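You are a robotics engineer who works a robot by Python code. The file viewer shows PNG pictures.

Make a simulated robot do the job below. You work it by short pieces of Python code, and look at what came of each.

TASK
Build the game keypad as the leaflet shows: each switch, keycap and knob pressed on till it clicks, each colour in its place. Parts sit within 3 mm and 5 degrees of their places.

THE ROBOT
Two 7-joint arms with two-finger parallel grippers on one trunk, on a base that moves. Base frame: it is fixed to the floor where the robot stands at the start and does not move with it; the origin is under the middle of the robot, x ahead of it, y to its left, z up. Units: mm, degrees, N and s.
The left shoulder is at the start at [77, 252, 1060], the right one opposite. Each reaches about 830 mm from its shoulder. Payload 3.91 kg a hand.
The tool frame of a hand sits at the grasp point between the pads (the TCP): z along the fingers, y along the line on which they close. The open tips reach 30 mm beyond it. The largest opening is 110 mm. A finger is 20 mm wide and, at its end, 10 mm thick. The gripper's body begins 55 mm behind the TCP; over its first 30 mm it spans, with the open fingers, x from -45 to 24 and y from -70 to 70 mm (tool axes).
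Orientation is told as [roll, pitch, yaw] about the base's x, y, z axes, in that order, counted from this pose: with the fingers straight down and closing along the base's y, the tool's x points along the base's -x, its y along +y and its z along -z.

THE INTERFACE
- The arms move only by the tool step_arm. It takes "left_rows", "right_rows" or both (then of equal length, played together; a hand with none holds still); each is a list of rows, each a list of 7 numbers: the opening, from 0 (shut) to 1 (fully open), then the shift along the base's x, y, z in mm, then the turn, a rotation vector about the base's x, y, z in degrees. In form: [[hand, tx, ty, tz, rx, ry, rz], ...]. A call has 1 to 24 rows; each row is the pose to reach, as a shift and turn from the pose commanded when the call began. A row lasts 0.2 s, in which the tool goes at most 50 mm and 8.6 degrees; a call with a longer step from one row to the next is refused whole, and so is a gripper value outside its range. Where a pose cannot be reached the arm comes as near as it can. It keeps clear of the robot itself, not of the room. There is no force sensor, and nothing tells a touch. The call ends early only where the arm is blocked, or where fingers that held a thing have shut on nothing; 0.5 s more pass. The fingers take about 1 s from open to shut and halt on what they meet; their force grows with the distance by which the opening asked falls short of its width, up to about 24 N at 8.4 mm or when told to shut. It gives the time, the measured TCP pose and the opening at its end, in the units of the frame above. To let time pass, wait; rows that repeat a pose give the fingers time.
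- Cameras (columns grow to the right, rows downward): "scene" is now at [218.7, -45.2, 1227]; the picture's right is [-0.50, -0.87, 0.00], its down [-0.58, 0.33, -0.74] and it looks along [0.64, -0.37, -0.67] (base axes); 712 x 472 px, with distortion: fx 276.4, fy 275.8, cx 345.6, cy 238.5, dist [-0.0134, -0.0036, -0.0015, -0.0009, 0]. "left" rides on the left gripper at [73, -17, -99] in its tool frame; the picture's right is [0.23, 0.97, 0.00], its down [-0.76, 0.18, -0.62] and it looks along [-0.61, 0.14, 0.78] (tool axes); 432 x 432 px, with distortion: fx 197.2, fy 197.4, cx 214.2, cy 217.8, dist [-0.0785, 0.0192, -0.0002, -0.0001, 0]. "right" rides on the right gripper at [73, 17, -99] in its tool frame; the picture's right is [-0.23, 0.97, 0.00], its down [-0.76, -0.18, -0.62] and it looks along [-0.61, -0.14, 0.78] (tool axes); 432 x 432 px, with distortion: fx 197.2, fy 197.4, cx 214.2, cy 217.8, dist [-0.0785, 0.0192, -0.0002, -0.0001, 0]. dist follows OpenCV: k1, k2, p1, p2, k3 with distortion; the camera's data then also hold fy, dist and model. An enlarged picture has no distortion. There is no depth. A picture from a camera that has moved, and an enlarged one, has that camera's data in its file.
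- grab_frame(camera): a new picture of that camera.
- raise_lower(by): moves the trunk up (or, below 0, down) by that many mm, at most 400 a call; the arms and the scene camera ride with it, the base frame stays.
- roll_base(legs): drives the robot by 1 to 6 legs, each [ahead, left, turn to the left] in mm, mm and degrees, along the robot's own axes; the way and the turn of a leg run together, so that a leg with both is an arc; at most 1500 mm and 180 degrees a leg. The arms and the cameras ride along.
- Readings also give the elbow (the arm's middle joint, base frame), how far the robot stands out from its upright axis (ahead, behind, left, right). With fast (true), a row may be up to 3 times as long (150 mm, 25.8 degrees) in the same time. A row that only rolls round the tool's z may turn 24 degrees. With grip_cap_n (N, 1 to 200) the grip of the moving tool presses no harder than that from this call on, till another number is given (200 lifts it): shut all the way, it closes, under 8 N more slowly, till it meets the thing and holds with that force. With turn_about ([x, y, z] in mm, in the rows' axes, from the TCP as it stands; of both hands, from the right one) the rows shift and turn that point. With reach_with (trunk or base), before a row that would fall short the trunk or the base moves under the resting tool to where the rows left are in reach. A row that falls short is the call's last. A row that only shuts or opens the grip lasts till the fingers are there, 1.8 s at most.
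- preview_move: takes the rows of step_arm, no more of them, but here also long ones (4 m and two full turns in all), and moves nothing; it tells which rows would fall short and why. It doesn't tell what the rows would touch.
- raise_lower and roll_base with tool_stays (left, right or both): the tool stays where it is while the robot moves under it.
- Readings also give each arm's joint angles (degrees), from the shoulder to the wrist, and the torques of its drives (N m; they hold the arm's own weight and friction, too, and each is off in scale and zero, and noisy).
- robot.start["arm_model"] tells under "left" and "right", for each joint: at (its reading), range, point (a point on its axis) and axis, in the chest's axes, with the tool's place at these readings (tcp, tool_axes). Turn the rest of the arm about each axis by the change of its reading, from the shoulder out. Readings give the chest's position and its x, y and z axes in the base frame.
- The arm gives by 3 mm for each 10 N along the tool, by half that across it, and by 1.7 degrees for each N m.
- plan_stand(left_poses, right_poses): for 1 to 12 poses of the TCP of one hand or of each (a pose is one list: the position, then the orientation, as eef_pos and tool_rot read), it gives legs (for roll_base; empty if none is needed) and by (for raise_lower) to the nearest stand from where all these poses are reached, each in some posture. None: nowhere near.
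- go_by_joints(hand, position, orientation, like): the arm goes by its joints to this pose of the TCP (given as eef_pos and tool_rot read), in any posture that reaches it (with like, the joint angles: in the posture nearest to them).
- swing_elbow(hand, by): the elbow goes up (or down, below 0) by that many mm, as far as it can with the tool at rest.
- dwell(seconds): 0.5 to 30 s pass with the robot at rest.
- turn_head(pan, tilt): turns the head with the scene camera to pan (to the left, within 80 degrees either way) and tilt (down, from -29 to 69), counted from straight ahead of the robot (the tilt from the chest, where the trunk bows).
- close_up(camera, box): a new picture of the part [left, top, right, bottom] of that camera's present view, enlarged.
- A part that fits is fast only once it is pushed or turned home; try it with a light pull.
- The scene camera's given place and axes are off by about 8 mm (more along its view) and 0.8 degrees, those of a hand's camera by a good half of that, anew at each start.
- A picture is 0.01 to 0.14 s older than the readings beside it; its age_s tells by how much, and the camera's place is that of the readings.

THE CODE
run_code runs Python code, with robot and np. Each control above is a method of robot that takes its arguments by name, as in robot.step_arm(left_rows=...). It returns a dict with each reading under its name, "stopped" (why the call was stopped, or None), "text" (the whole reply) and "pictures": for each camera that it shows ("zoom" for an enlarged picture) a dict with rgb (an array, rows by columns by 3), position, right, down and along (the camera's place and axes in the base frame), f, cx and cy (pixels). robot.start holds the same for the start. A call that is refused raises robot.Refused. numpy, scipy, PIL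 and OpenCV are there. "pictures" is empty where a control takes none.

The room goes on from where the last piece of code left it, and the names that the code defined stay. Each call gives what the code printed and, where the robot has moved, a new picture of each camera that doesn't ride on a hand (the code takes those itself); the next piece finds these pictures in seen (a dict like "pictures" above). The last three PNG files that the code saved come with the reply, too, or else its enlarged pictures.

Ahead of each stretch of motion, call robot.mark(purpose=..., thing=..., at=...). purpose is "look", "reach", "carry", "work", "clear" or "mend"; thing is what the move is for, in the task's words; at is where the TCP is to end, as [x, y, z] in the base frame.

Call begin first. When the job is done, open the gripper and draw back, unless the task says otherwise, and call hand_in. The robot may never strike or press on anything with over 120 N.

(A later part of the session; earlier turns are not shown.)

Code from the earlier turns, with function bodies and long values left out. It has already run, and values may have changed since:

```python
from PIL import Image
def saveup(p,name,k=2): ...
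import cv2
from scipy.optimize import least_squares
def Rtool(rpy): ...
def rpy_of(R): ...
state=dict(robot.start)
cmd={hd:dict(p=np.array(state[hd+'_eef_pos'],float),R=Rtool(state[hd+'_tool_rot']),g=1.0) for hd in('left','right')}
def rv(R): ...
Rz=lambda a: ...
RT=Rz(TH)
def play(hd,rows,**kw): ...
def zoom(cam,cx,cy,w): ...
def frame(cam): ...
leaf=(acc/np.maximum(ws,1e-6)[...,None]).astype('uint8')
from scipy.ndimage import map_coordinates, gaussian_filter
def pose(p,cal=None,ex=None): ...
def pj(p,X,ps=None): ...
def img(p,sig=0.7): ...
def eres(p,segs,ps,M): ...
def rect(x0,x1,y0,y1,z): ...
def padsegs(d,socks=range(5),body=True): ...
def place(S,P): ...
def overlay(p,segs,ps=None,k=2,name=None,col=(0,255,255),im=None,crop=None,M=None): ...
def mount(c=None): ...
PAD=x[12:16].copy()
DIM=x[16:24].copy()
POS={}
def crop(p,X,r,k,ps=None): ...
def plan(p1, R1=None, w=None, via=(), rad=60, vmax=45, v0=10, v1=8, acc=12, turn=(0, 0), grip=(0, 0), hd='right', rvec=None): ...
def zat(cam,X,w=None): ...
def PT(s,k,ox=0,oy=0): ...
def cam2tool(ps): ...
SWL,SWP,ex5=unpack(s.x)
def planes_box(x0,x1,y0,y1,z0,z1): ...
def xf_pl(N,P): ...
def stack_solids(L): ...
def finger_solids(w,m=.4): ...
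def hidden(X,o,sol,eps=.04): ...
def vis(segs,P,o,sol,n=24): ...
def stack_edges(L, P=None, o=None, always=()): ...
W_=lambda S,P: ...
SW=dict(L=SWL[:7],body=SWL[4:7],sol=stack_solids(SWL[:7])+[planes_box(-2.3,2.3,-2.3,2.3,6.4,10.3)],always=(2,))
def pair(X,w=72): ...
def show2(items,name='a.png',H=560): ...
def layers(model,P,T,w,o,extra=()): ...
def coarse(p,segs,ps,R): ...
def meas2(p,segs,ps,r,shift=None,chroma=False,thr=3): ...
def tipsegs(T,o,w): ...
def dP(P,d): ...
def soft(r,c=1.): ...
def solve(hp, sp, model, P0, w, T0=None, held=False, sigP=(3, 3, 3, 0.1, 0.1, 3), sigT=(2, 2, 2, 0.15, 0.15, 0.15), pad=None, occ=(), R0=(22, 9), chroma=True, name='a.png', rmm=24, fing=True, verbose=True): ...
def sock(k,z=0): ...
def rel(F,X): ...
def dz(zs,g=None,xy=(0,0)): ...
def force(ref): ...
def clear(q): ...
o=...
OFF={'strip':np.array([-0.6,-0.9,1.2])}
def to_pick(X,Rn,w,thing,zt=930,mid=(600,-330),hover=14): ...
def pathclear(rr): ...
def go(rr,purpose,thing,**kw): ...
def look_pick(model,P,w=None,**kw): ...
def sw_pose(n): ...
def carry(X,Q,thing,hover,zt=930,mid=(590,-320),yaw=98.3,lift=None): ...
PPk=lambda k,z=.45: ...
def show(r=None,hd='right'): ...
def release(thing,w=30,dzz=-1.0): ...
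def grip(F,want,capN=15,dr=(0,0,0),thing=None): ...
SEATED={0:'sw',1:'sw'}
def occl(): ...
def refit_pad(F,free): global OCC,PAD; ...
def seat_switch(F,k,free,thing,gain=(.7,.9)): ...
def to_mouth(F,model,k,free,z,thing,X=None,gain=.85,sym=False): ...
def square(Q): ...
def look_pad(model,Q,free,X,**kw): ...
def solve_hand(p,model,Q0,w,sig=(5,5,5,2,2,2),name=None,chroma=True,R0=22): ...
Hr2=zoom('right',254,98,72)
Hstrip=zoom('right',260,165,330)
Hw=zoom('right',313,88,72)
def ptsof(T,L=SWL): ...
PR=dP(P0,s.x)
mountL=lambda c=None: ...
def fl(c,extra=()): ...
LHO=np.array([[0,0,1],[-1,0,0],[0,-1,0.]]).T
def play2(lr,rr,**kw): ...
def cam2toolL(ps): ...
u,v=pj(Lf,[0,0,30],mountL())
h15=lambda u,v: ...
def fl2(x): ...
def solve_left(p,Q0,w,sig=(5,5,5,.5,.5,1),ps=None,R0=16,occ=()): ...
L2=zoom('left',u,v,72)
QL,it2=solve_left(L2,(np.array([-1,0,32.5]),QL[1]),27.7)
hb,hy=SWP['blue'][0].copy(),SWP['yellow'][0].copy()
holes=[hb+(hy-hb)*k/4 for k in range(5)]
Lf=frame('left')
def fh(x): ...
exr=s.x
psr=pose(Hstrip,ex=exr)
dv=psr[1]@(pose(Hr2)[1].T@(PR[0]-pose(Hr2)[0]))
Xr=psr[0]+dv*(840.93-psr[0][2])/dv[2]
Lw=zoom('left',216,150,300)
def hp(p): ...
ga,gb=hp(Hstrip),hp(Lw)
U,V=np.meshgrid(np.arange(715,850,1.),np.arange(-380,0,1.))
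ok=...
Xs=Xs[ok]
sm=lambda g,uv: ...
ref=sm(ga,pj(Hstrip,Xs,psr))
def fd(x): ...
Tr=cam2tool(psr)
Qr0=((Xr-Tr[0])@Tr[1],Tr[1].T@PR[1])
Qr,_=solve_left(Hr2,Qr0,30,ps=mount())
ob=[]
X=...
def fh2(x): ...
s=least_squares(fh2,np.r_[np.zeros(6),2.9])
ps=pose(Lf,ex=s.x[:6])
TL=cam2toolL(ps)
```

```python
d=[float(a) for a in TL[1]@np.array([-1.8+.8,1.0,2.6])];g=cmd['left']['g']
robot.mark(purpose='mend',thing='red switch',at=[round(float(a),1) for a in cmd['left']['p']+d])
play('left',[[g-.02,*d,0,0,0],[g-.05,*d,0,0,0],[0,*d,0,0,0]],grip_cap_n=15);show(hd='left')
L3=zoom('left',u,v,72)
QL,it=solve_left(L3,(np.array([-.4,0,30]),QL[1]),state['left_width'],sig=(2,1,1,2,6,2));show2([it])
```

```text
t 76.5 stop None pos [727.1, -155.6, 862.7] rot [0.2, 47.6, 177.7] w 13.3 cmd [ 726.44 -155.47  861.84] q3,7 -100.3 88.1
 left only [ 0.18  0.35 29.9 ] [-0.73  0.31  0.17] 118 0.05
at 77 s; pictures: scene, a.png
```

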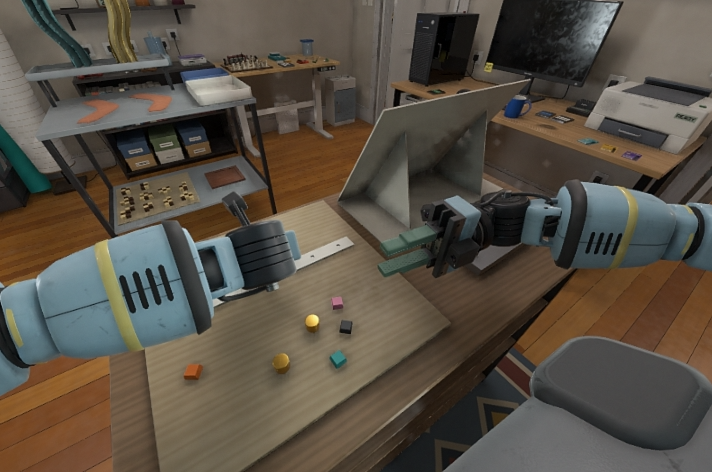

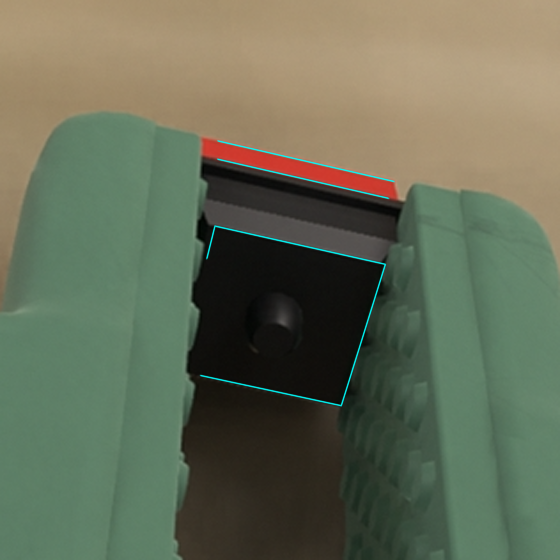

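```python
c=cmd['left']['p'];tgt=np.array([540,-235,960.])
lr=plan(tgt,LHO,via=[c+[-25,0,60],[545,-150,960]],rad=60,turn=(15,25),hd='left',v0=6,v1=5,acc=9,vmax=35)
pv=robot.preview_move(left_rows=lr)['text'];print(len(lr),pv);assert pv.startswith('every')
robot.mark(purpose='mend',thing='red switch',at=[540,-235,960])
play('left',lr);show(hd='left')
L4=zoom('left',u,v,72);QL,itl=solve_left(L4,QL,state['left_width'],sig=(1,1,1,2,3,2))
TL=cam2toolL(pose(L4));P=(TL[0]+TL[1]@(QL[0]+[-.4,0,.8]),TL[1]@QL[1]);print(P[0])
Hh=zat('right',P[0]+P[1][:,2]*3);Ss=zat('scene',P[0]+[0,-12,0])
F=solve(Hh,Ss,SW,P,30.5,sigP=(3,3,3,1,1,1),R0=(26,22),rmm=40)
```

```text
16 every row is in reach
t 80.2 stop None pos [538.3, -234.8, 961.8] rot [155.8, 89.9, -114.0] w 13.2 cmd [ 540. -235.  960.] q3,7 -96.8 42.3
 left only [ 0.47  0.21 29.27] [-0.81  0.26  0.05] 119 0.07
[ 537.8  -266.57  962.61]
 fit [('rP', 183, 0.24), ('sP', 37, 0.11), ('sT', 73, 0.11)] scene [ 0.  0. -0.]
 tool [ 541.9  -324.09  960.26] [-89.58   0.04 179.86] tool-cmd [1.9  0.91 0.26]
 part [ 539.92 -265.81  961.43] [ 28.04  88.82 -61.78] in tool [-2.13 -1.6  58.26] [-0.73  0.24 89.48]
at 80 s; pictures: scene, a.png
```

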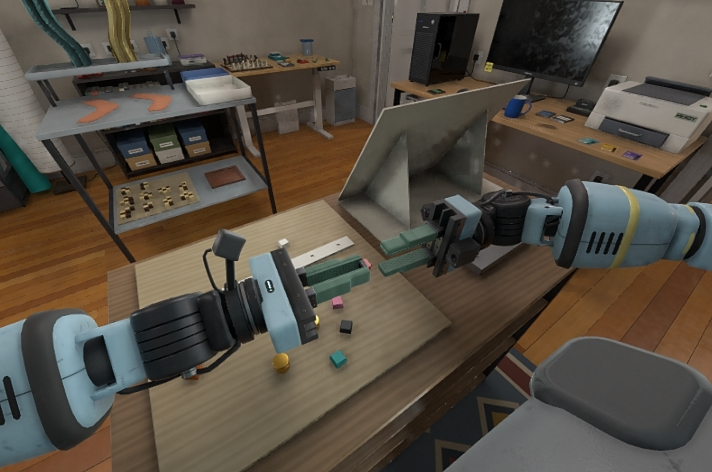

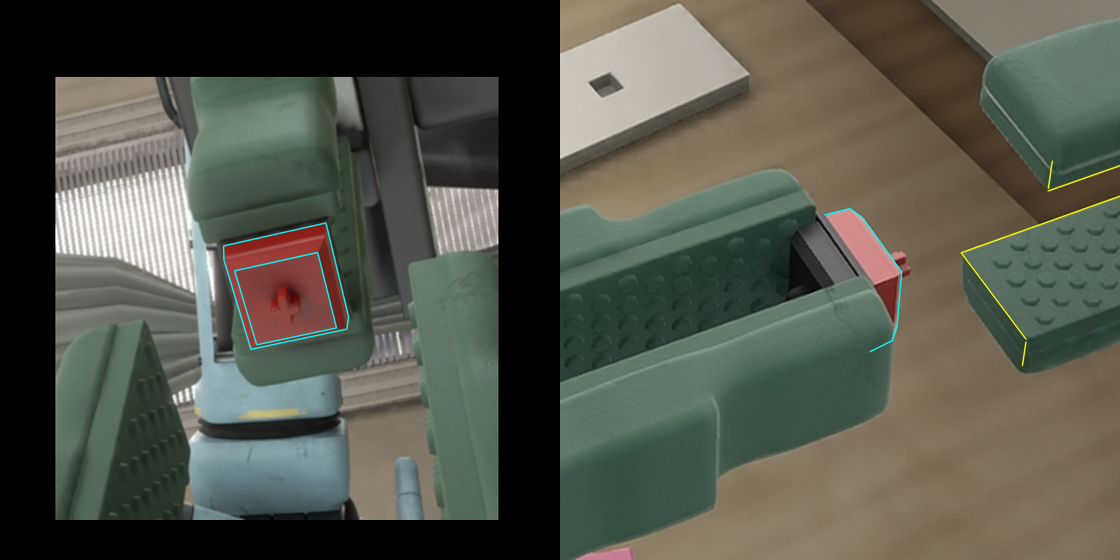

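```python
tgt=cmd['right']['p']+F['T'][1]@(F['Q'][0]-[0,0,33.3])
go(plan(tgt,None,26,via=[tgt-[0,14,0]],rad=6,vmax=9,v0=6,v1=4),'mend','red switch')
Hh=zat('right',F['P'][0]+F['P'][1][:,2]*3);Ss=zat('scene',F['P'][0]);Q=(np.array([0,0,30.4]),QL[1]);TLv=(F['P'][0]-TL[1]@Q[0],TL[1]);occL=[xf_pl(N,TLv) for N in finger_solids(13.2,.6)]
F=solve(Hh,Ss,SW,F['P'],state['right_width'],sigP=(1,1,1,1,1,1),R0=(26,14),rmm=26,occ=occL)
saveup(zoom('left',u,v-10,100),'b.png',1.4)
```

```text
t 81.3 stop None pos [537.1, -298.9, 960.5] rot [-90.1, 0.3, 179.9] w 27.5 cmd [ 537.93 -300.03  961.42] q3,7 -73.5 -15.7
 fit [('rP', 173, 0.15), ('sP', 23, 0.2), ('sT', 49, 0.18)] scene [ 0.  0. -0.]
 tool [ 538.98 -299.06  961.13] [-90.1    0.17 179.99] tool-cmd [ 1.05  0.96 -0.29]
 part [ 539.88 -265.82  961.47] [ 24.46  88.71 -65.18] in tool [ 0.89 -0.29 33.25] [-1.3   0.7  89.63]
at 81 s; pictures: scene, a.png, b.png
```

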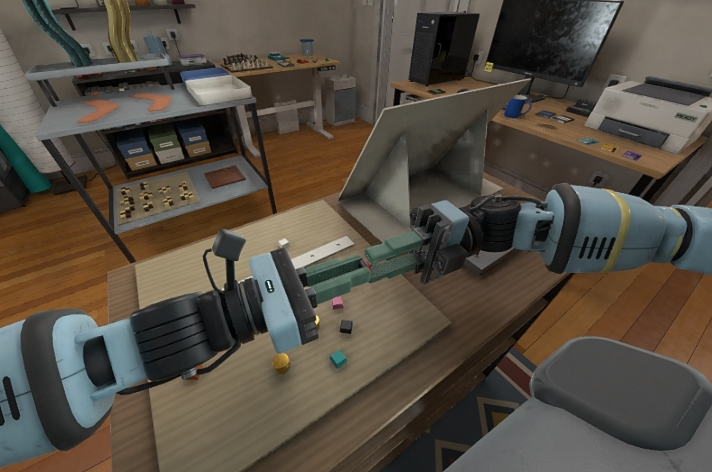

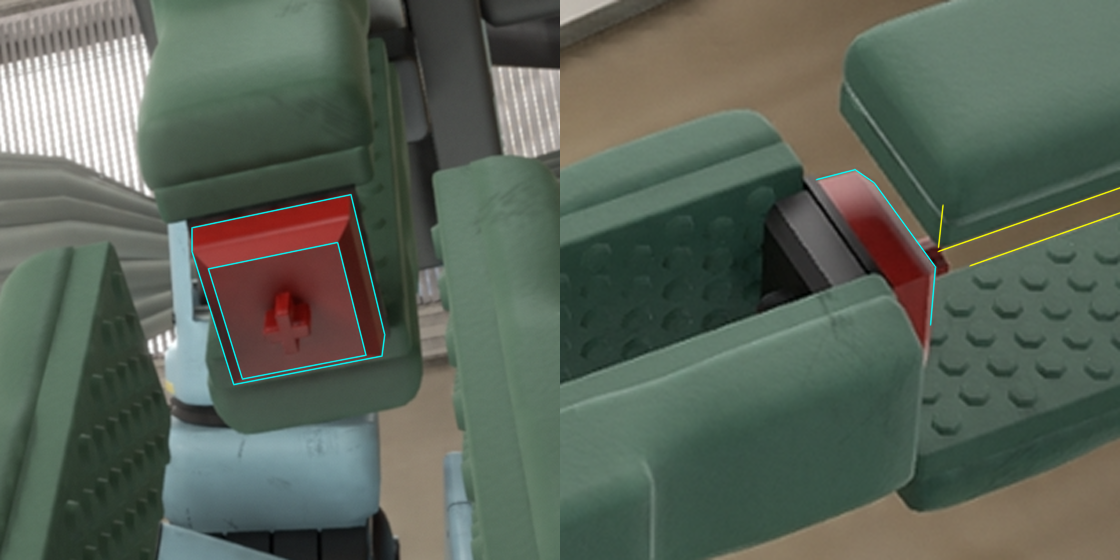

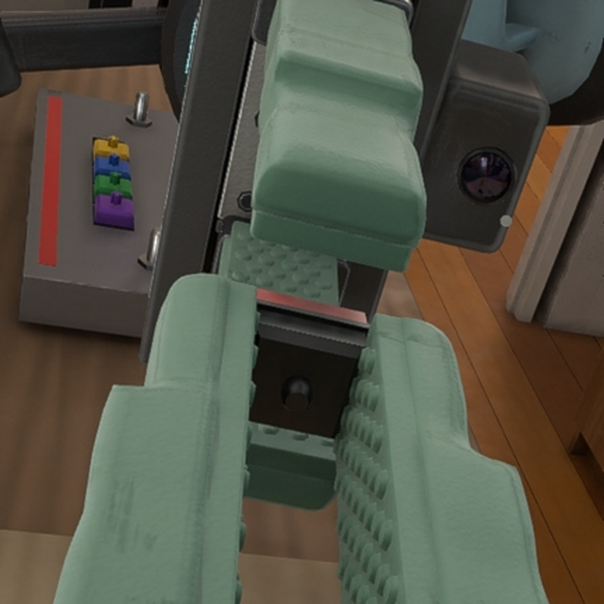

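```python
dr=np.degrees(np.cross(-F['T'][1][:,2],F['P'][1][:,2]))*.6;print(dr)
robot.mark(purpose='mend',thing='red switch',at=[538.8,-298.3,961.7])
grip(F,[0,0,31.5],dr=dr)
Hh=zat('right',F['P'][0]+F['P'][1][:,2]*3);Ss=zat('scene',F['P'][0])
G=solve(Hh,Ss,SW,F['P'],state['right_width'],sigP=(.4,.4,.4,1,1,1),R0=(20,10),rmm=22,occ=occL);show(hd='left')
```

```text
[-0.76 -0.    0.22]
t 82.4 stop None pos [538.7, -298.7, 963.0] rot [-89.3, 0.0, -179.6] w 13.7 cmd [ 538.94 -298.28  962.13] q3,7 -73.4 -13.4
 fit [('rP', 129, 0.1), ('sP', 5, 0.2), ('sT', 24, 0.15)] scene [-0.  0. -0.]
 tool [ 540.11 -297.42  962.57] [ -89.22   -0.17 -179.59] tool-cmd [1.17 0.86 0.44]
 part [ 540.09 -266.28  961.84] [ 18.48  88.33 -71.48] in tool [ 0.2   0.31 31.15] [-0.34  0.93 89.3 ]
t 82.4 stop None pos [537.9, -234.8, 962.3] rot [165.9, 89.8, -103.8] w 13.2 cmd [ 540. -235.  960.] q3,7 -96.7 42.3
at 82 s; pictures: scene, a.png
```

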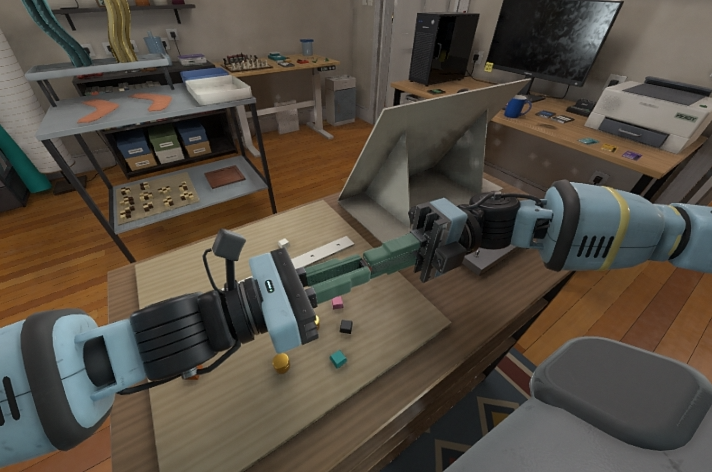

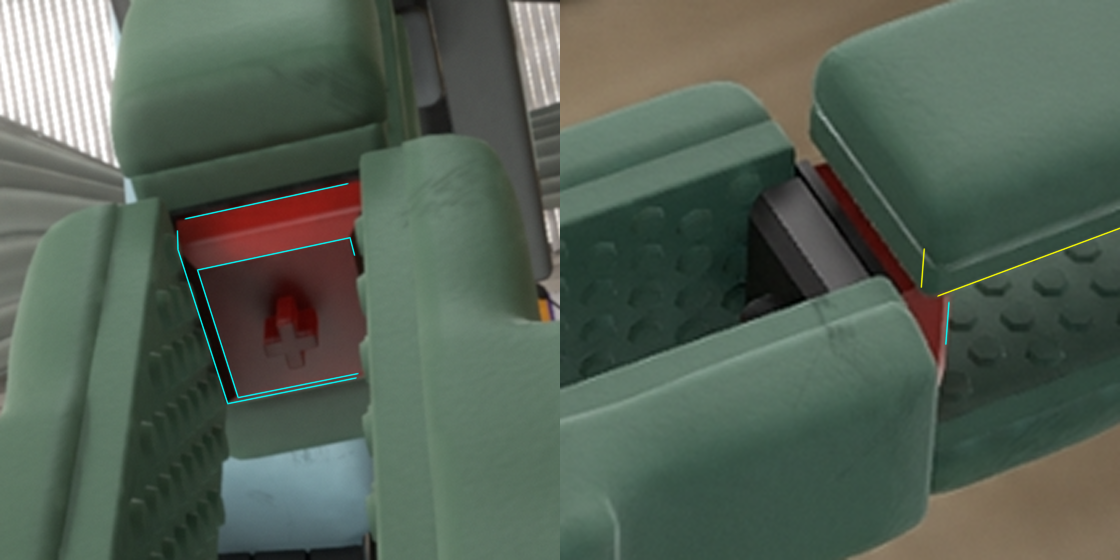

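```python
robot.mark(purpose='mend',thing='red switch',at=[540,-235,960])
play('left',[[30/110,0,0,0,0,0,0]]);show(hd='left');show()
Qh=solve_hand(zat('right',G['P'][0]),SW,G['Q'],13.6,sig=(.5,.5,.5,1,2,1));assert np.linalg.norm(Qh[0]-G['Q'][0])<1 and state['right_width']>12.5
lr=plan([420,220,970],None,via=[[540,-120,962]],rad=70,hd='left')
Rn=Rtool([-.15,.1,90+PAD[3]+.1]);tgt=sock(4,10.5)-Rn@G['Q'][0]-OFF['pad'];c=cmd['right']['p']
rr=plan(tgt,Rn,via=[np.r_[tgt[:2],945]],rad=50,turn=(0,30),v0=6,v1=5,acc=8)
rr=[[0.]*7]*2+rr;n=max(len(lr),len(rr));lr+=[lr[-1]]*(n-len(lr));rr+=[rr[-1]]*(n-len(rr))
pv=robot.preview_move(left_rows=lr,right_rows=rr)['text'];print(n,pv,pathclear(rr));assert pv.startswith('every')
robot.mark(purpose='carry',thing='red switch',at=[round(float(a),1) for a in tgt])
play2(lr,rr)
F=look_pad(SW,G['Q'],[4],sock(4))
```

```text
t 83.0 stop None pos [538.0, -234.8, 961.9] rot [161.6, 89.7, -108.0] w 30.1 cmd [ 540. -235.  960.] q3,7 -96.6 42.2
t 83.0 stop None pos [538.8, -298.7, 963.2] rot [-89.3, 0.0, -179.6] w 13.6 cmd [ 538.94 -298.28  962.13] q3,7 -73.4 -13.3
 hand only [ 0.28  0.36 31.  ] [-0.52  1.28 89.22] 126 0.11
20 left hand would fall short: row 10, 11, 12, 13, 14, 15, 16, 17, 18, 19, 20 (row 10: joint 3, 5 at its end (1 is at the shoulder); short by 16.0 mm and 0.0 degrees; another posture of the arm reaches the last pose; with reach_with the robot looks for a place from which the rows are in reach) 67.56397840989986
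Traceback (most recent call last):
  File "code64", line 9, in <module>
    pv=robot.preview_move(left_rows=lr,right_rows=rr)['text'];print(n,pv,pathclear(rr));assert pv.startswith('every')
                                                                                               ~~~~~~~~~~~~~^^^^^^^^^
AssertionError
at 83 s; pictures: scene, 398_zoom.png
```

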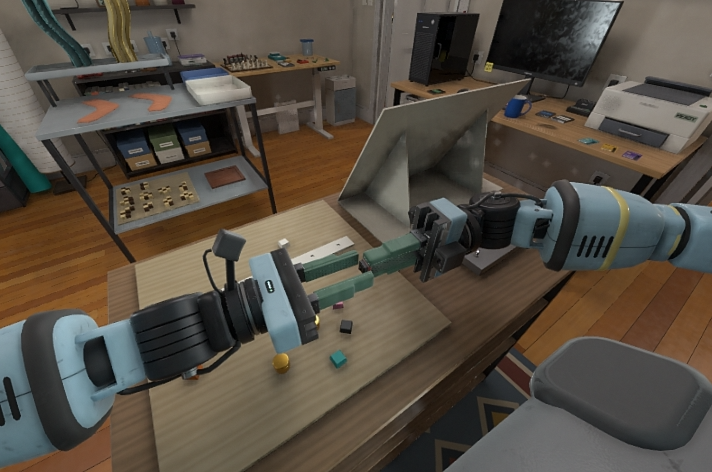

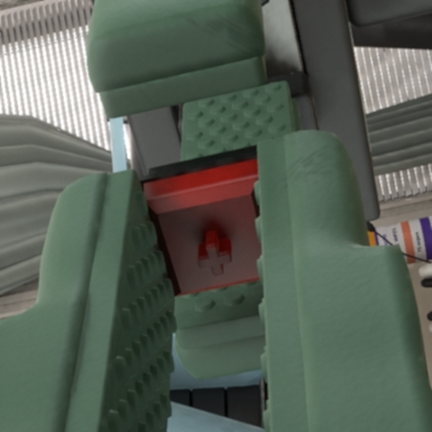

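```python
lr=plan([380,330,970],Rtool([0,0,90]),via=[[540,-120,962]],rad=70,hd='left',turn=(50,0))
n=max(len(lr),len(rr));lr+=[lr[-1]]*(n-len(lr));rr+=[rr[-1]]*(n-len(rr))
pv=robot.preview_move(left_rows=lr,right_rows=rr)['text'];print(n,pv);assert pv.startswith('every')
robot.mark(purpose='carry',thing='red switch',at=[round(float(a),1) for a in tgt])
play2(lr,rr)
F=look_pad(SW,G['Q'],[4],sock(4))
```

```text
20 left hand would fall short: row 8, 9, 10, 11, 12, 13, 14, 15, 16, 17, 18, 19, 20 (row 8: joint 1, 3, 5 at its end (1 is at the shoulder); short by 32.0 mm and 6.0 degrees; another posture of the arm reaches the last pose; with reach_with the robot looks for a place from which the rows are in reach)
Traceback (most recent call last):
  File "code65", line 4, in <module>
    pv=robot.preview_move(left_rows=lr,right_rows=rr)['text'];print(n,pv);assert pv.startswith('every')
                                                                                 ~~~~~~~~~~~~~^^^^^^^^^
AssertionError
at 83 s; pictures: scene
```

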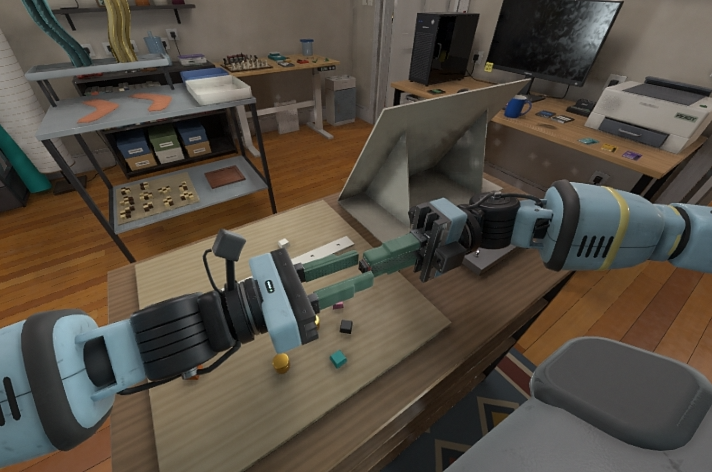

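```python
print(state['left_joint angles']);found=None
for P_,R_,tn in (([480,330,970],Rtool([0,35,180]),(20,100)),([520,330,980],Rtool([0,60,180]),(20,50)),([520,300,980],Rz(65)@LHO,(20,0)),([450,330,970],Rtool([0,0,120]),(15,200))):
    lr=plan(P_,R_,via=[[540,-150,962]],rad=60,hd='left',turn=tn)
    if len(lr)>24: continue
    pv=robot.preview_move(left_rows=lr)['text'];print(len(lr),pv[:150])
    if pv.startswith('every'): found=lr;break
assert found
n=max(len(lr),len(rr));lr+=[lr[-1]]*(n-len(lr));rr+=[rr[-1]]*(n-len(rr))
pv=robot.preview_move(left_rows=lr,right_rows=rr)['text'];print(n,pv);assert pv.startswith('every')
robot.mark(purpose='carry',thing='red switch',at=[round(float(a),1) for a in tgt])
play2(lr,rr)
F=look_pad(SW,G['Q'],[4],sock(4))
```

```text
[113.0, 19.3, -96.6, 106.5, -143.9, -9.4, 42.2]
18 left hand would fall short: row 8, 9, 10, 11, 12, 13, 14, 15, 16, 17, 18 (row 8: joint 4 at its end (1 is at the shoulder); short by 9.0 mm and 2.0 de
16 left hand would fall short: row 8, 9, 10, 11, 12, 13, 14, 15, 16 (row 8: joint 4 at its end (1 is at the shoulder); short by 32.0 mm and 6.0 degrees; 
15 every row is in reach
20 every row is in reach
t 88.2 stop None pos [516.9, 299.0, 982.2] rot [0.5, 89.9, 155.5] w 30.1 cmd [520. 300. 980.] q3,7 61.5 39.3
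t 88.2 stop None pos [596.2, -640.0, 885.6] rot [-0.2, 0.3, 98.8] w 13.6 cmd [ 596.85 -640.46  883.76] q3,7 -49.9 94.2
 fit [('rP', 119, 0.1), ('rK', 76, 0.16), ('rK', 124, 0.26), ('sP', 31, 0.22), ('sT', 60, 0.38), ('sK', 165, 0.11)] scene [0.12 0.01 0.55]
 tool [ 598.6  -642.61  884.73] [-0.18  0.32 98.6 ] tool-cmd [ 1.75 -2.15  0.97]
 part [ 598.68 -642.29  852.32] [   1.22   -0.04 -171.16] in tool [-0.49 -0.02 32.41] [ 0.54  0.87 89.75]
 part - place (across, along, up): [-0.27  0.81  9.91] yaw 0.12
at 88 s; pictures: scene, a.png
```

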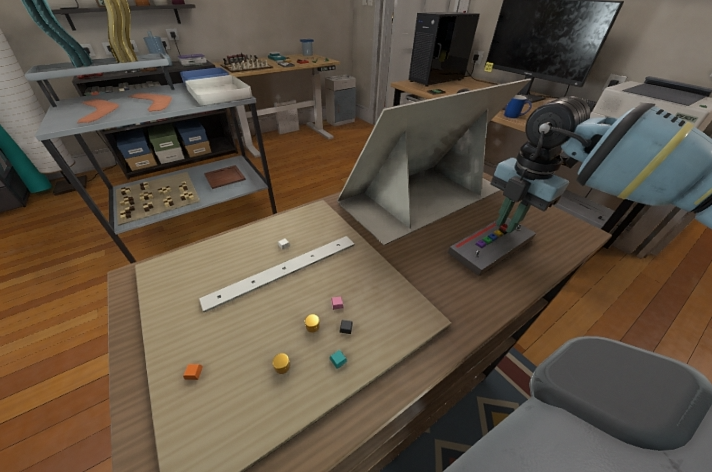

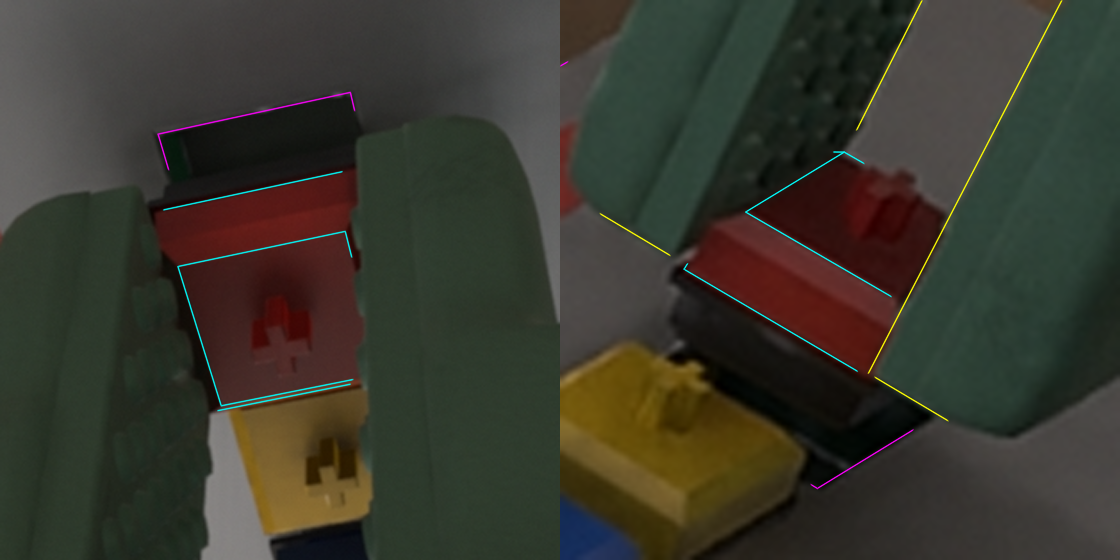

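```python
F,ok=seat_switch(F,4,[],'red switch',gain=(1.,1.));print(ok)
```

```text
t 89.3 stop None pos [597.2, -642.1, 877.7] rot [-0.6, 0.2, 98.8] w 13.5 cmd [ 597.25 -641.22  873.55] q3,7 -50.3 94.1
 part - place (across, along, up): [-0.26 -0.29  1.15] yaw 0.14
 force on the part [-4.29 -0.28 -5.02]
t 90.0 stop None pos [597.6, -641.6, 875.8] rot [-0.7, 0.3, 98.7] w 13.6 cmd [ 597.25 -641.22  865.8 ] q3,7 -50.3 93.9
 part - place (across, along, up): [ 0.22 -0.42  0.3 ] yaw 0.1
 force on the part [ -0.37  -1.54 -17.36]
t 90.8 stop None pos [597.7, -641.5, 875.8] rot [-0.4, 0.4, 98.9] w 13.6 cmd [ 597.25 -641.22  876.22] q3,7 -50.1 94.2
 fit [('rP', 102, 0.43), ('rK', 34, 0.12), ('rK', 130, 0.22), ('sP', 18, 0.21), ('sT', 58, 0.38), ('sK', 158, 0.13)] scene [ 0.03 -0.03  0.3 ]
 tool [ 599.12 -644.14  875.23] [-0.37  0.47 98.61] tool-cmd [ 1.88 -2.93 -0.99]
 part [ 599.39 -643.49  842.73] [  -0.59    0.48 -171.19] in tool [-0.88 -0.16 32.49] [-0.75 -0.92 89.8 ]
 part - place (across, along, up): [ 0.25 -0.48  0.32] yaw 0.09
 force on the part [-4.52  0.31  3.72]
True
at 91 s; pictures: scene, a.png
```

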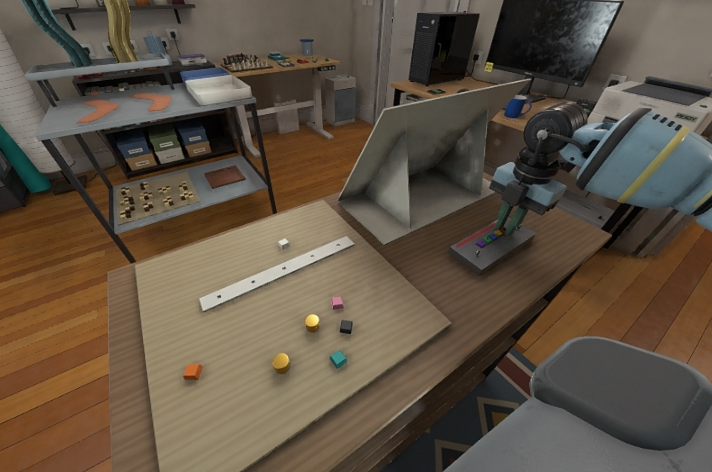

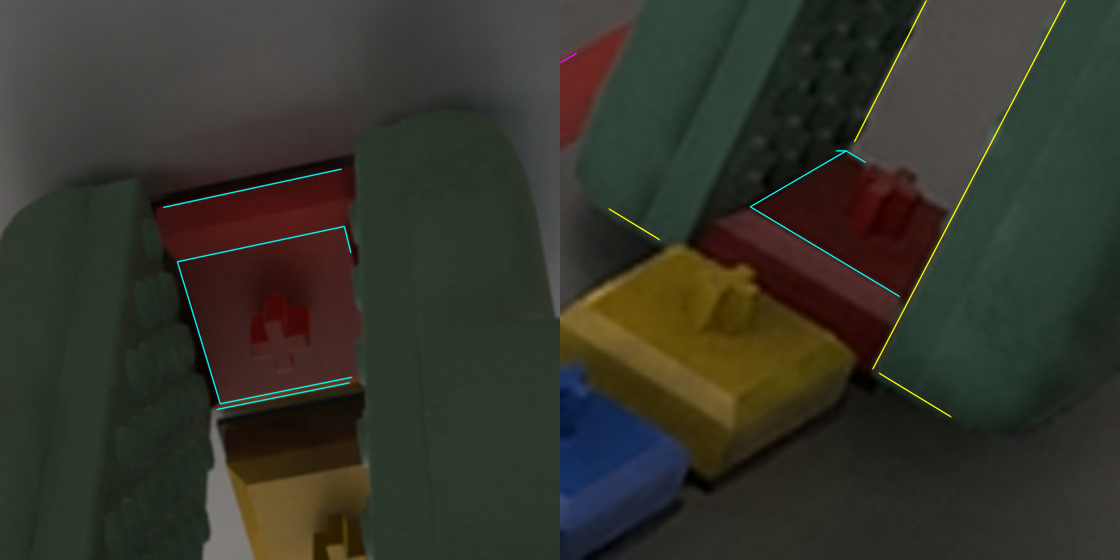

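```python
release('red switch');SEATED[4]='sw';OCC=occl()
Fc=look_pad(SW,PPk(4),[],sock(4),held=False,sigP=(.5,.5,.6,1.5,1.5,.5),name=None)
ZC={n:zat('scene',POS[n]) for n in('black','teal','pink','white','orange','k1','k2')}
cc={n:crop(ZC[n],POS[n],60,1) for n in ZC};cw=crop(Hw,POS['white'],120,1)
ims=[overlay(cc[n],[],k=4) for n in('black','teal','pink','white','orange')]+[overlay(cw,[],k=2)]
Image.fromarray(np.vstack([np.hstack(ims[:3]),np.hstack(ims[3:])])).save('a.png')
```

```text
fit [('rP', 108, 0.14), ('rK', 23, 0.15), ('rK', 152, 0.24), ('sP', 43, 0.34), ('sT', 63, 0.54), ('sK', 187, 0.1)] scene [0.28 0.05 0.59]
 tool [ 599.22 -644.27  875.35] [ 0.09  0.2  98.71] tool-cmd [ 1.97 -3.05  0.12]
 part [ 599.14 -643.17  842.96] [-1.11  0.13  8.92] in tool [-1.21 -0.14 32.38] [ -0.74   0.69 -90.21]
 part - place (across, along, up): [ 0.05 -0.13  0.55] yaw 0.2
at 92 s; pictures: scene, a.png
```

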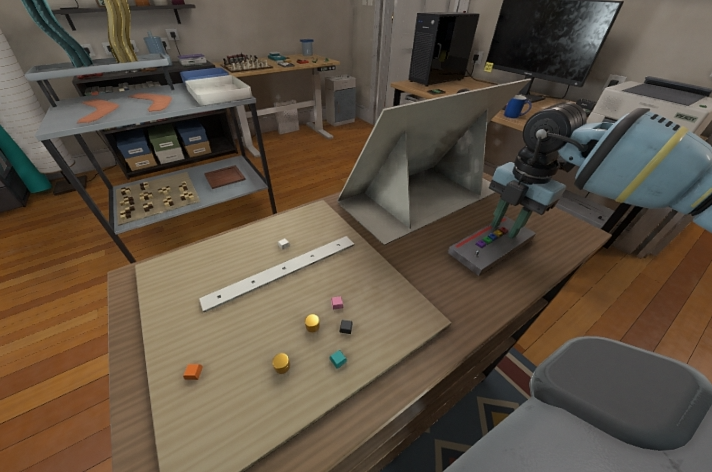

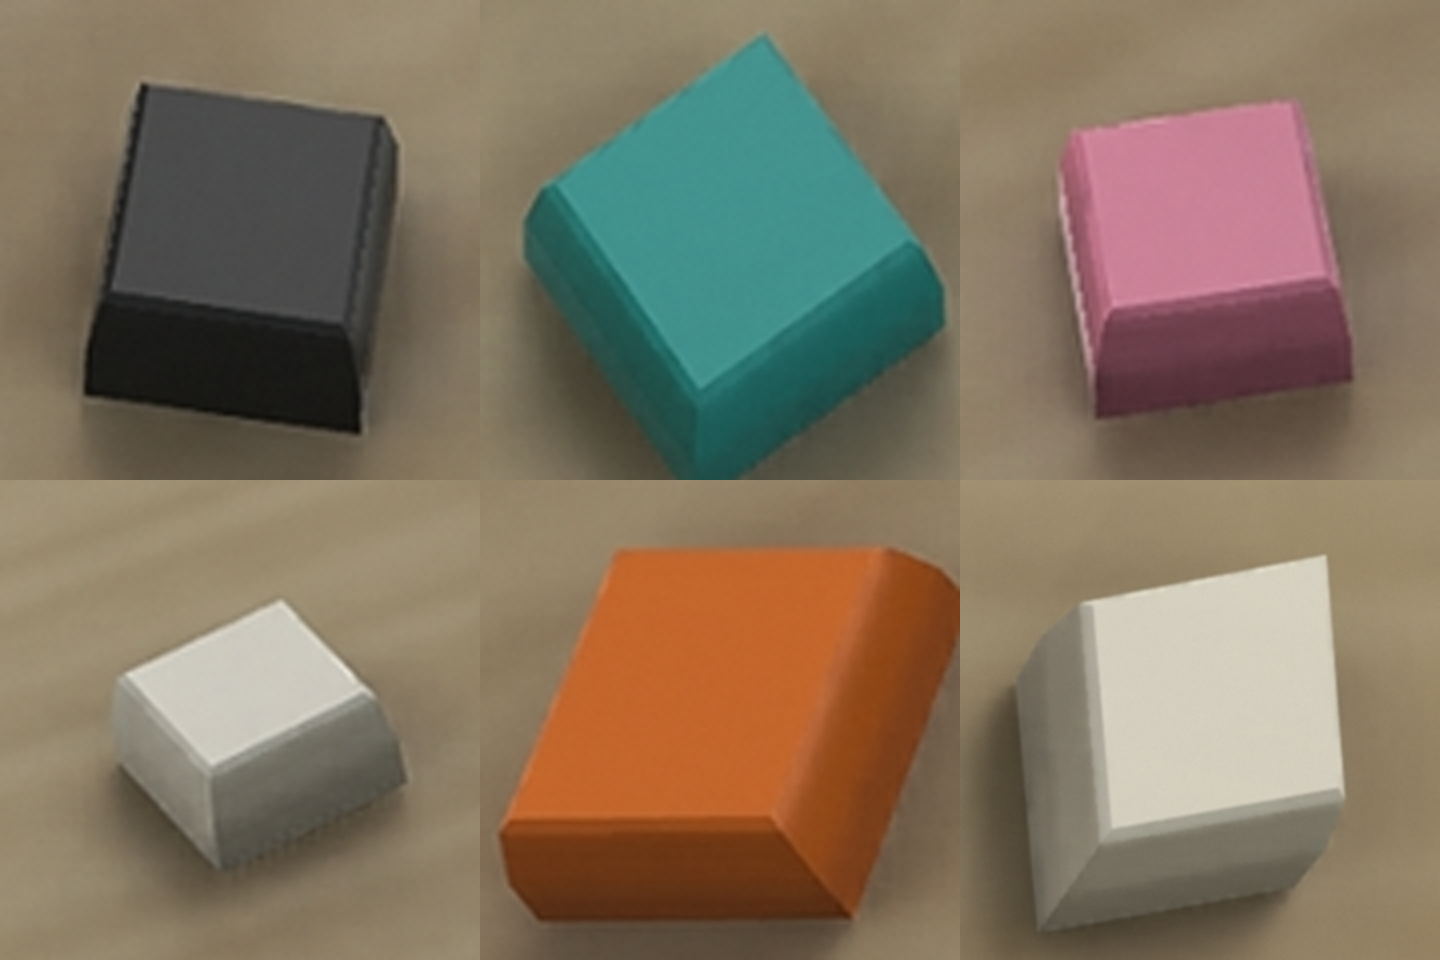

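```python
OBC=[('black',cc['black'],PT('3++ 147 84;3+- 374 116;3-+ 112 288;3-- 343 319;2++ 139 83;2+- 386 117;2-+ 103 294;2-- 348 329;1+- 399 146;1-+ 88 343;0-+ 85 396;0-- 362 434',4)),
('teal',cc['teal'],PT('3+- 762 36;3++ 558 183;3-+ 699 390;3-- 906 240;2++ 545 188;2-- 919 244;1++ 525 222;1-- 945 285;0++ 525 252;0-- 945 325',4,480)),
('pink',cc['pink'],PT('3++ 1083 131;3+- 1290 101;3-+ 1115 307;3-- 1327 275;2++ 1073 130;2+- 1298 100;2-- 1337 281;1++ 1059 165;1-- 1352 335;0-+ 1096 418;0-- 1353 381',4,960)),
('white',cc['white'],PT('3++ 130 675;3+- 278 600;3-+ 214 765;3-- 363 688;2++ 121 681;2-- 375 695;1++ 112 712;1-- 398 738;0++ 116 762;0-+ 220 868;0-- 408 782',4,0,480)),
('orange',cc['orange'],PT('3++ 617 549;3+- 875 548;3-+ 510 817;3-- 770 816;2+- 890 548;2-+ 500 830;2-- 783 829;1+- 940 568;1-+ 508 883;0-+ 540 920;0-- 854 917',4,480,480)),
('white',cw,PT('3++ 1095 603;3+- 1326 555;3-+ 1112 829;3-- 1341 787;2++ 1082 604;2-+ 1101 845;2-- 1344 800;1++ 1040 640;1-- 1327 848;0++ 1015 680;0-+ 1040 932;0-- 1295 886',2,960,480))]
cn=['black','teal','pink','white','orange'];ZM=832.6
def unc(x): return np.array([(x[0],0),x[1:3],x[3:5],x[5:7]]),{n:(np.r_[x[7+3*i:9+3*i],ZM],Rz(x[9+3*i])) for i,n in enumerate(cn)}
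def f(x):
    L,PS=unc(x);return np.r_[np.concatenate([(pj(p,W_(ptsof(T,L),PS[n]),pose(p,ex=np.r_[x[22:25],0,0,0] if p['cam']=='right' else None))-T[:,3:]).ravel() for n,p,T in OBC]),x[22:25]/3]
s=least_squares(f,np.r_[9,9,5,7.8,10,7.3,10.6,np.concatenate([[*POS[n][:2],y] for n,y in zip(cn,(-38,10,-20,5,-30))]),0,0,0],loss='soft_l1');CL,CP=unc(s.x);print(CL.T,np.sqrt(np.mean(s.fun**2)),s.x[22:])
CY={n:s.x[9+3*i] for i,n in enumerate(cn)}
for n in cn: print(n,CP[n][0],round(CY[n],1))
CAP=dict(L=CL,body=CL,sol=stack_solids(CL),always=(3,))
Image.fromarray(cv2.resize(leaf[820:1000,640:1060],None,fx=3,fy=3,interpolation=cv2.INTER_CUBIC)).save('a.png')
```

```text
[[ 8.97  8.84  7.9   7.41]
 [ 0.    4.92  9.66 10.43]] 0.5655650718589674 [ 2.15 -0.23  0.53]
black [ 539.07 -240.76  832.6 ] -33.8
teal [ 497.7  -209.06  832.6 ] 11.0
pink [ 585.43 -246.16  832.6 ] -14.6
white [ 764.15 -204.79  832.6 ] 14.1
orange [564.42 -20.79 832.6 ] -24.6
at 92 s; pictures: a.png
```

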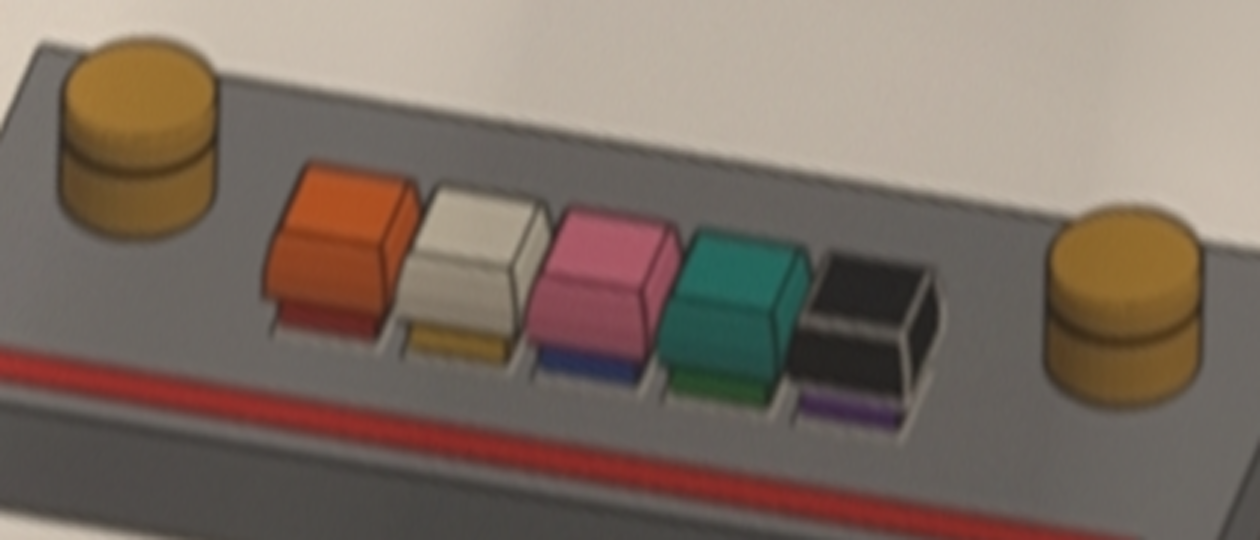

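```python
def to_pick(X,Rn,w,thing,zt=930,mid=(600,-330),hover=3.5):
    c=cmd['right']['p'];tgt=X+[0,0,hover]
    via=[np.r_[c[:2],zt+5]]+([np.r_[mid,zt+8]] if mid is not None else [])+[np.r_[X[:2],zt+8]]
    return go(plan(tgt,Rn,w,via=via,rad=42,turn=(20,45),grip=(30,45),v0=8,v1=5,acc=7),'reach',thing)
def look_pick(model,P,w=None,**kw):
    Hh,Ss=pair(P[0]+[0,0,4]);F=solve(Hh,Ss,model,P,w or state['right_width'],**kw);F['H']=Hh;F['S']=Ss;return F
WANT=np.array([2.4,0,31.6])
def reach_cap(n,mid):
    Rn=Rtool([0,0,180+CY[n]]);to_pick(CP[n][0]-Rn@WANT-[1.2,-1,1],Rn,33,n+' keycap',mid=mid)
reach_cap('orange',(580,-330))
F=look_pick(CAP,CP['orange'],sigP=(3,3,2,.1,.1,3),rmm=26)
solve_hand(F['H'],CAP,F['Q'],33,sig=(5,5,5,.3,.3,2));
```

```text
rows 22 clearance 59
t 96.3 stop None pos [560.0, -19.4, 867.2] rot [0.2, 0.0, 155.3] w 33.4 cmd [561.04 -18.79 866.7 ] q3,7 -86.2 115.7
 fit [('rP', 174, 0.26), ('sP', 120, 0.12), ('sT', 79, 0.22)] scene [-0.  0.  0.]
 tool [562.74 -21.96 868.5 ] [ -0.01  -0.04 155.23] tool-cmd [ 1.71 -3.17  1.8 ]
 part [563.69 -21.16 833.75] [ -0.04  -0.02 -24.33] in tool [ 0.55 -1.11 34.76] [-0.05  0.07 -0.44]
 hand only [ 0.82 -1.04 34.28] [-0.11  0.14 -0.4 ] 175 0.08
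at 96 s; pictures: scene, a.png
```

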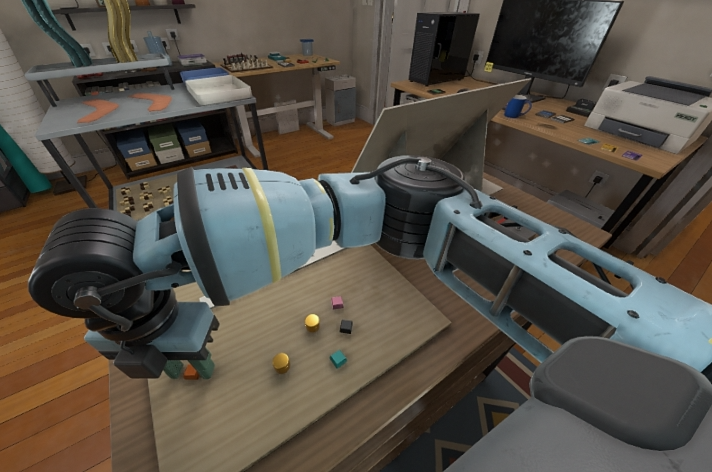

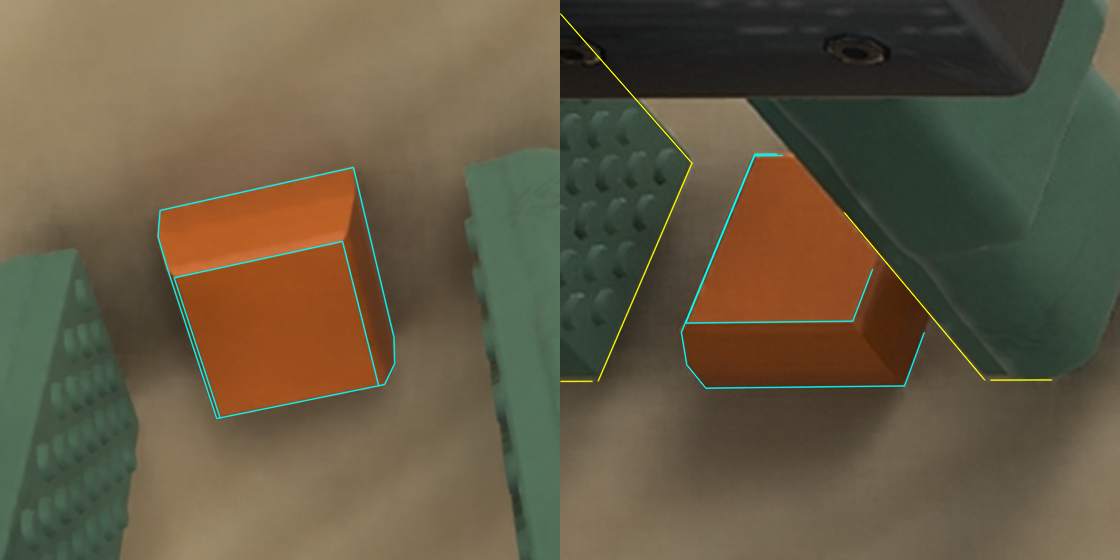

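```python
CAPZ=6.
BODY=[planes_box(-24,24,-72,72,-120,-54),planes_box(-45,0,-22,22,-100,-54)]
def solve(hp,sp,model,P0,w,T0=None,held=False,sigP=(3,3,3,.1,.1,3),sigT=(2,2,2,.15,.15,.15),pad=None,occ=(),R0=(22,9),chroma=True,name='a.png',rmm=24,fing=True,verbose=True,sP=True):
    hp=hp if isinstance(hp,list) else [hp];chroma=model.get('chroma',chroma)
    T0=T0 or cam2tool(pose(hp[0]));mt,mR=mount();x=np.zeros(18)
    def un(x):
        T=dP(T0,x[:6]);Pl=dP(P0,x[6:12]);P=(T[0]+T[1]@Pl[0],T[1]@Pl[1]) if held else Pl
        return T,P,(T[0]+T[1]@mt,T[1]@mR),pose(sp,ex=x[12:18])
    PP=(PAD[:3],Rz(PAD[3]));sig=np.r_[sigT,sigP,[1.5,1.5,1.5,.05,.05,.1] if pad is not None else [1e-3]*6]
    for it,r in enumerate((3.5,3.5,2.5,2)):
        T,P,ph,psn=un(x);G=[]
        own=[xf_pl(N,P) for N in model['sol']];sol=own+list(occ);bd=[xf_pl(N,T) for N in BODY];fs=[xf_pl(N,T) for N in finger_solids(w,.8 if it<2 else .5)]+bd
        for i,p in enumerate(hp+[sp]):
            ps=psn if p is sp else ph;Rr=R0[1] if p is sp else (R0[0] if i==0 else 10);gs=[]
            if (p is sp and sP) or i==0:
                E=model['edges'](P,ps[0]) if 'edges' in model else stack_edges(model['body'],P,ps[0],model['always'])
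                gs.append(('P',vis(E,P,ps[0],sol+fs,n=model.get('n',24)),P,chroma,1.))
            if p is sp and fing: gs.append(('T',vis(tipsegs(T,ps[0],w),T,ps[0],[N+[0,0,0,.6] for N in sol]+bd+[xf_pl(N,T) for N in finger_solids(w,0)]),T,True,2.))
            if pad is not None:
                gs.append(('K',vis(padsegs(DIM,pad),PP,ps[0],[N+[0,0,0,.8] for N in sol+fs],n=60),PP,False,1.))
                if it>0:
                    E=[]
                    for k,v in SEATED.items():
                        m_,z=(SW,.45) if v=='sw' else (CAP,CAPZ);E.append(stack_edges(m_['body'],PPk(k,z),ps[0],m_['always'])+[0,(2-k)*DIM[7],z])
                    gs.append(('N',vis(np.vstack(E),PP,ps[0],list(occ)+[N+[0,0,0,.8] for N in own+fs]),PP,True,1.3))
            for kind,S,X,ch,sg in gs:
                if not len(S): continue
                shf=coarse(p,W_(S,X),ps,Rr if it==0 else 4) if it<2 else None
                M=meas2(p,W_(S,X),ps,r,shf,ch,thr=model.get('thr',3) if kind=='P' else 3)
                if len(M): G.append((p,kind,S,M,sg))
        def res(x,split=False):
            T,P,ph,psn=un(x);F={'P':P,'T':T,'K':PP,'N':PP}
            out=[eres(p,W_(S,F[k]),psn if p is sp else ph,M)/sg for p,k,S,M,sg in G]
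            if split: return out
            e=np.concatenate(out);return np.r_[soft(e,3. if it==0 else .7),x/sig]
        s=least_squares(res,x);x=s.x
    T,P,ph,psn=un(x);Q=((P[0]-T[0])@T[1],T[1].T@P[1])
    if verbose:
        print(' fit',' '.join('%s%d/%.2f'%(g[0]['cam'][0]+g[1],len(e),np.median(np.abs(e))*g[4]) for g,e in zip(G,res(x,True))))
        print(' tool rot',rpy_of(T[1]),'tool-cmd',T[0]-hp[0]['cmd']['p'],'part',P[0],'in tool',Q[0],rv(Q[1]@np.diag([1,-1,-1.])))
    if name:
        items=[]
        for p,ps in((hp[0],ph),(sp,psn)):
            F={'P':P,'T':T,'K':PP,'N':PP};ly=[(W_(S,F[k]),{'P':(0,255,255),'T':(255,255,0),'K':(255,0,255),'N':(255,0,255)}[k]) for q,k,S,M,sg in G if q is p]
            items.append((p,ps,P[0]+[0,0,1],rmm,ly))
        show2(items,name,H=500)
    return dict(T=T,P=P,Q=Q,ph=ph,ps=psn)
grip(F,[.5,0,31.6],thing='orange keycap')
G=look_pick(CAP,F['P'],sigP=(1,1,.5,2,2,2),name=None)
assert 15.8<state['right_width']<18.2 and abs(G['Q'][0][2]-31.6)<1.2
carry(sock(4),G['Q'],'orange keycap',14.5,mid=(580,-330),yaw=90+PAD[3]+.1)
F=look_pad(CAP,G['Q'],[],sock(4),sigP=(.6,.3,.8,1,1,.5))
```

```text
t 97.4 stop None pos [561.1, -17.7, 864.4] rot [0.2, 0.0, 155.3] w 17.7 cmd [561.55 -17.79 863.54] q3,7 -86.5 115.6
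 fit rP130/0.24 sP73/0.19 sT41/0.35
 tool rot [  0.14  -0.01 155.36] tool-cmd [ 1.69 -3.06  1.66] part [563.67 -21.   833.75] in tool [ 0.46 -0.12 31.46] [ 0.43  0.19 -0.13]
rows 19 clearance 61
t 101.6 stop None pos [595.9, -643.0, 888.6] rot [0.0, -0.2, 98.8] w 17.7 cmd [ 596.39 -640.27  888.07] q3,7 -74.6 93.8
 fit rP112/0.21 rK35/0.23 rN122/0.27 rK133/0.26 rN71/0.44 sP64/0.24 sT58/0.40 sK163/0.13 sN268/0.18
 tool rot [ 0.   -0.05 98.88] tool-cmd [ 2.42 -4.19 -0.99] part [ 599.06 -644.63  855.01] in tool [ 0.23 -0.22 32.06] [ 0.85  0.48 -0.08]
 part - place (across, along, up): [-0.25 -1.56 12.6 ] yaw 0.24
at 102 s; pictures: scene, a.png
```

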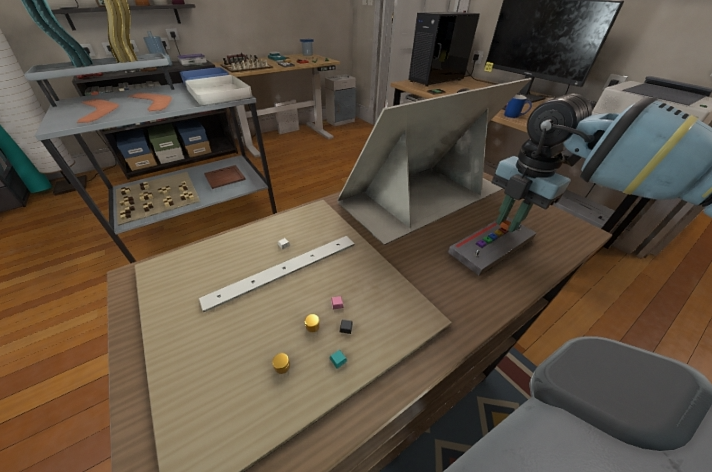

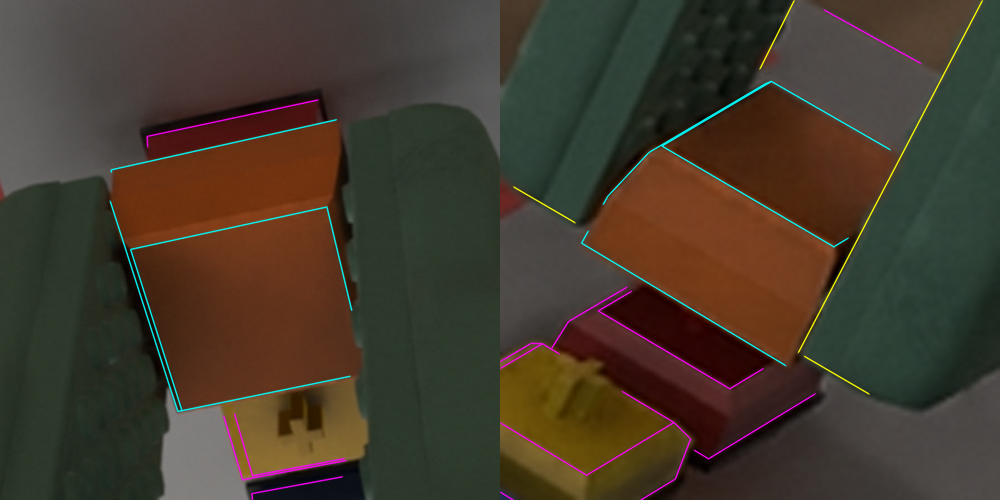

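```python
F=to_mouth(F,CAP,4,[],11.3,'orange keycap');print(F['T'][0]-cmd['right']['p'])
assert np.abs(F['e'][:2]).max()<.8
ref=F['S'];d=sock(4,6.5)-F['P'][0]
go(dz([-.4,d[2]*.5,d[2]],xy=d[:2]*.9),'carry','orange keycap',grip_cap_n=24)
F=look_pad(CAP,F['Q'],[],sock(4));force(ref);
```

```text
t 102.3 stop None pos [597.4, -640.6, 888.4] rot [0.0, -0.2, 98.8] w 17.7 cmd [ 596.57 -638.97  886.76] q3,7 -74.6 94.2
 part - place (across, along, up): [ 0.28  0.79 12.74] yaw 0.29
[ 2.36 -3.15  0.55]
t 103.2 stop None pos [596.4, -640.9, 882.6] rot [-0.1, -0.1, 98.8] w 17.2 cmd [ 596.43 -639.72  880.53] q3,7 -74.8 94.3
 fit rP104/0.20 rK34/0.24 rN105/0.25 rK131/0.28 rN66/0.46 sP63/0.24 sT57/0.63 sK163/0.13 sN236/0.19
 tool rot [-0.19  0.07 98.85] tool-cmd [ 2.16 -2.75  1.63] part [ 598.94 -642.71  850.04] in tool [ 0.25 -0.2  32.11] [ 0.64  0.56 -0.03]
 part - place (across, along, up): [-0.08  0.36  7.63] yaw 0.15
 force on the part [-0.28  1.59 -2.32]
at 103 s; pictures: scene, a.png
```

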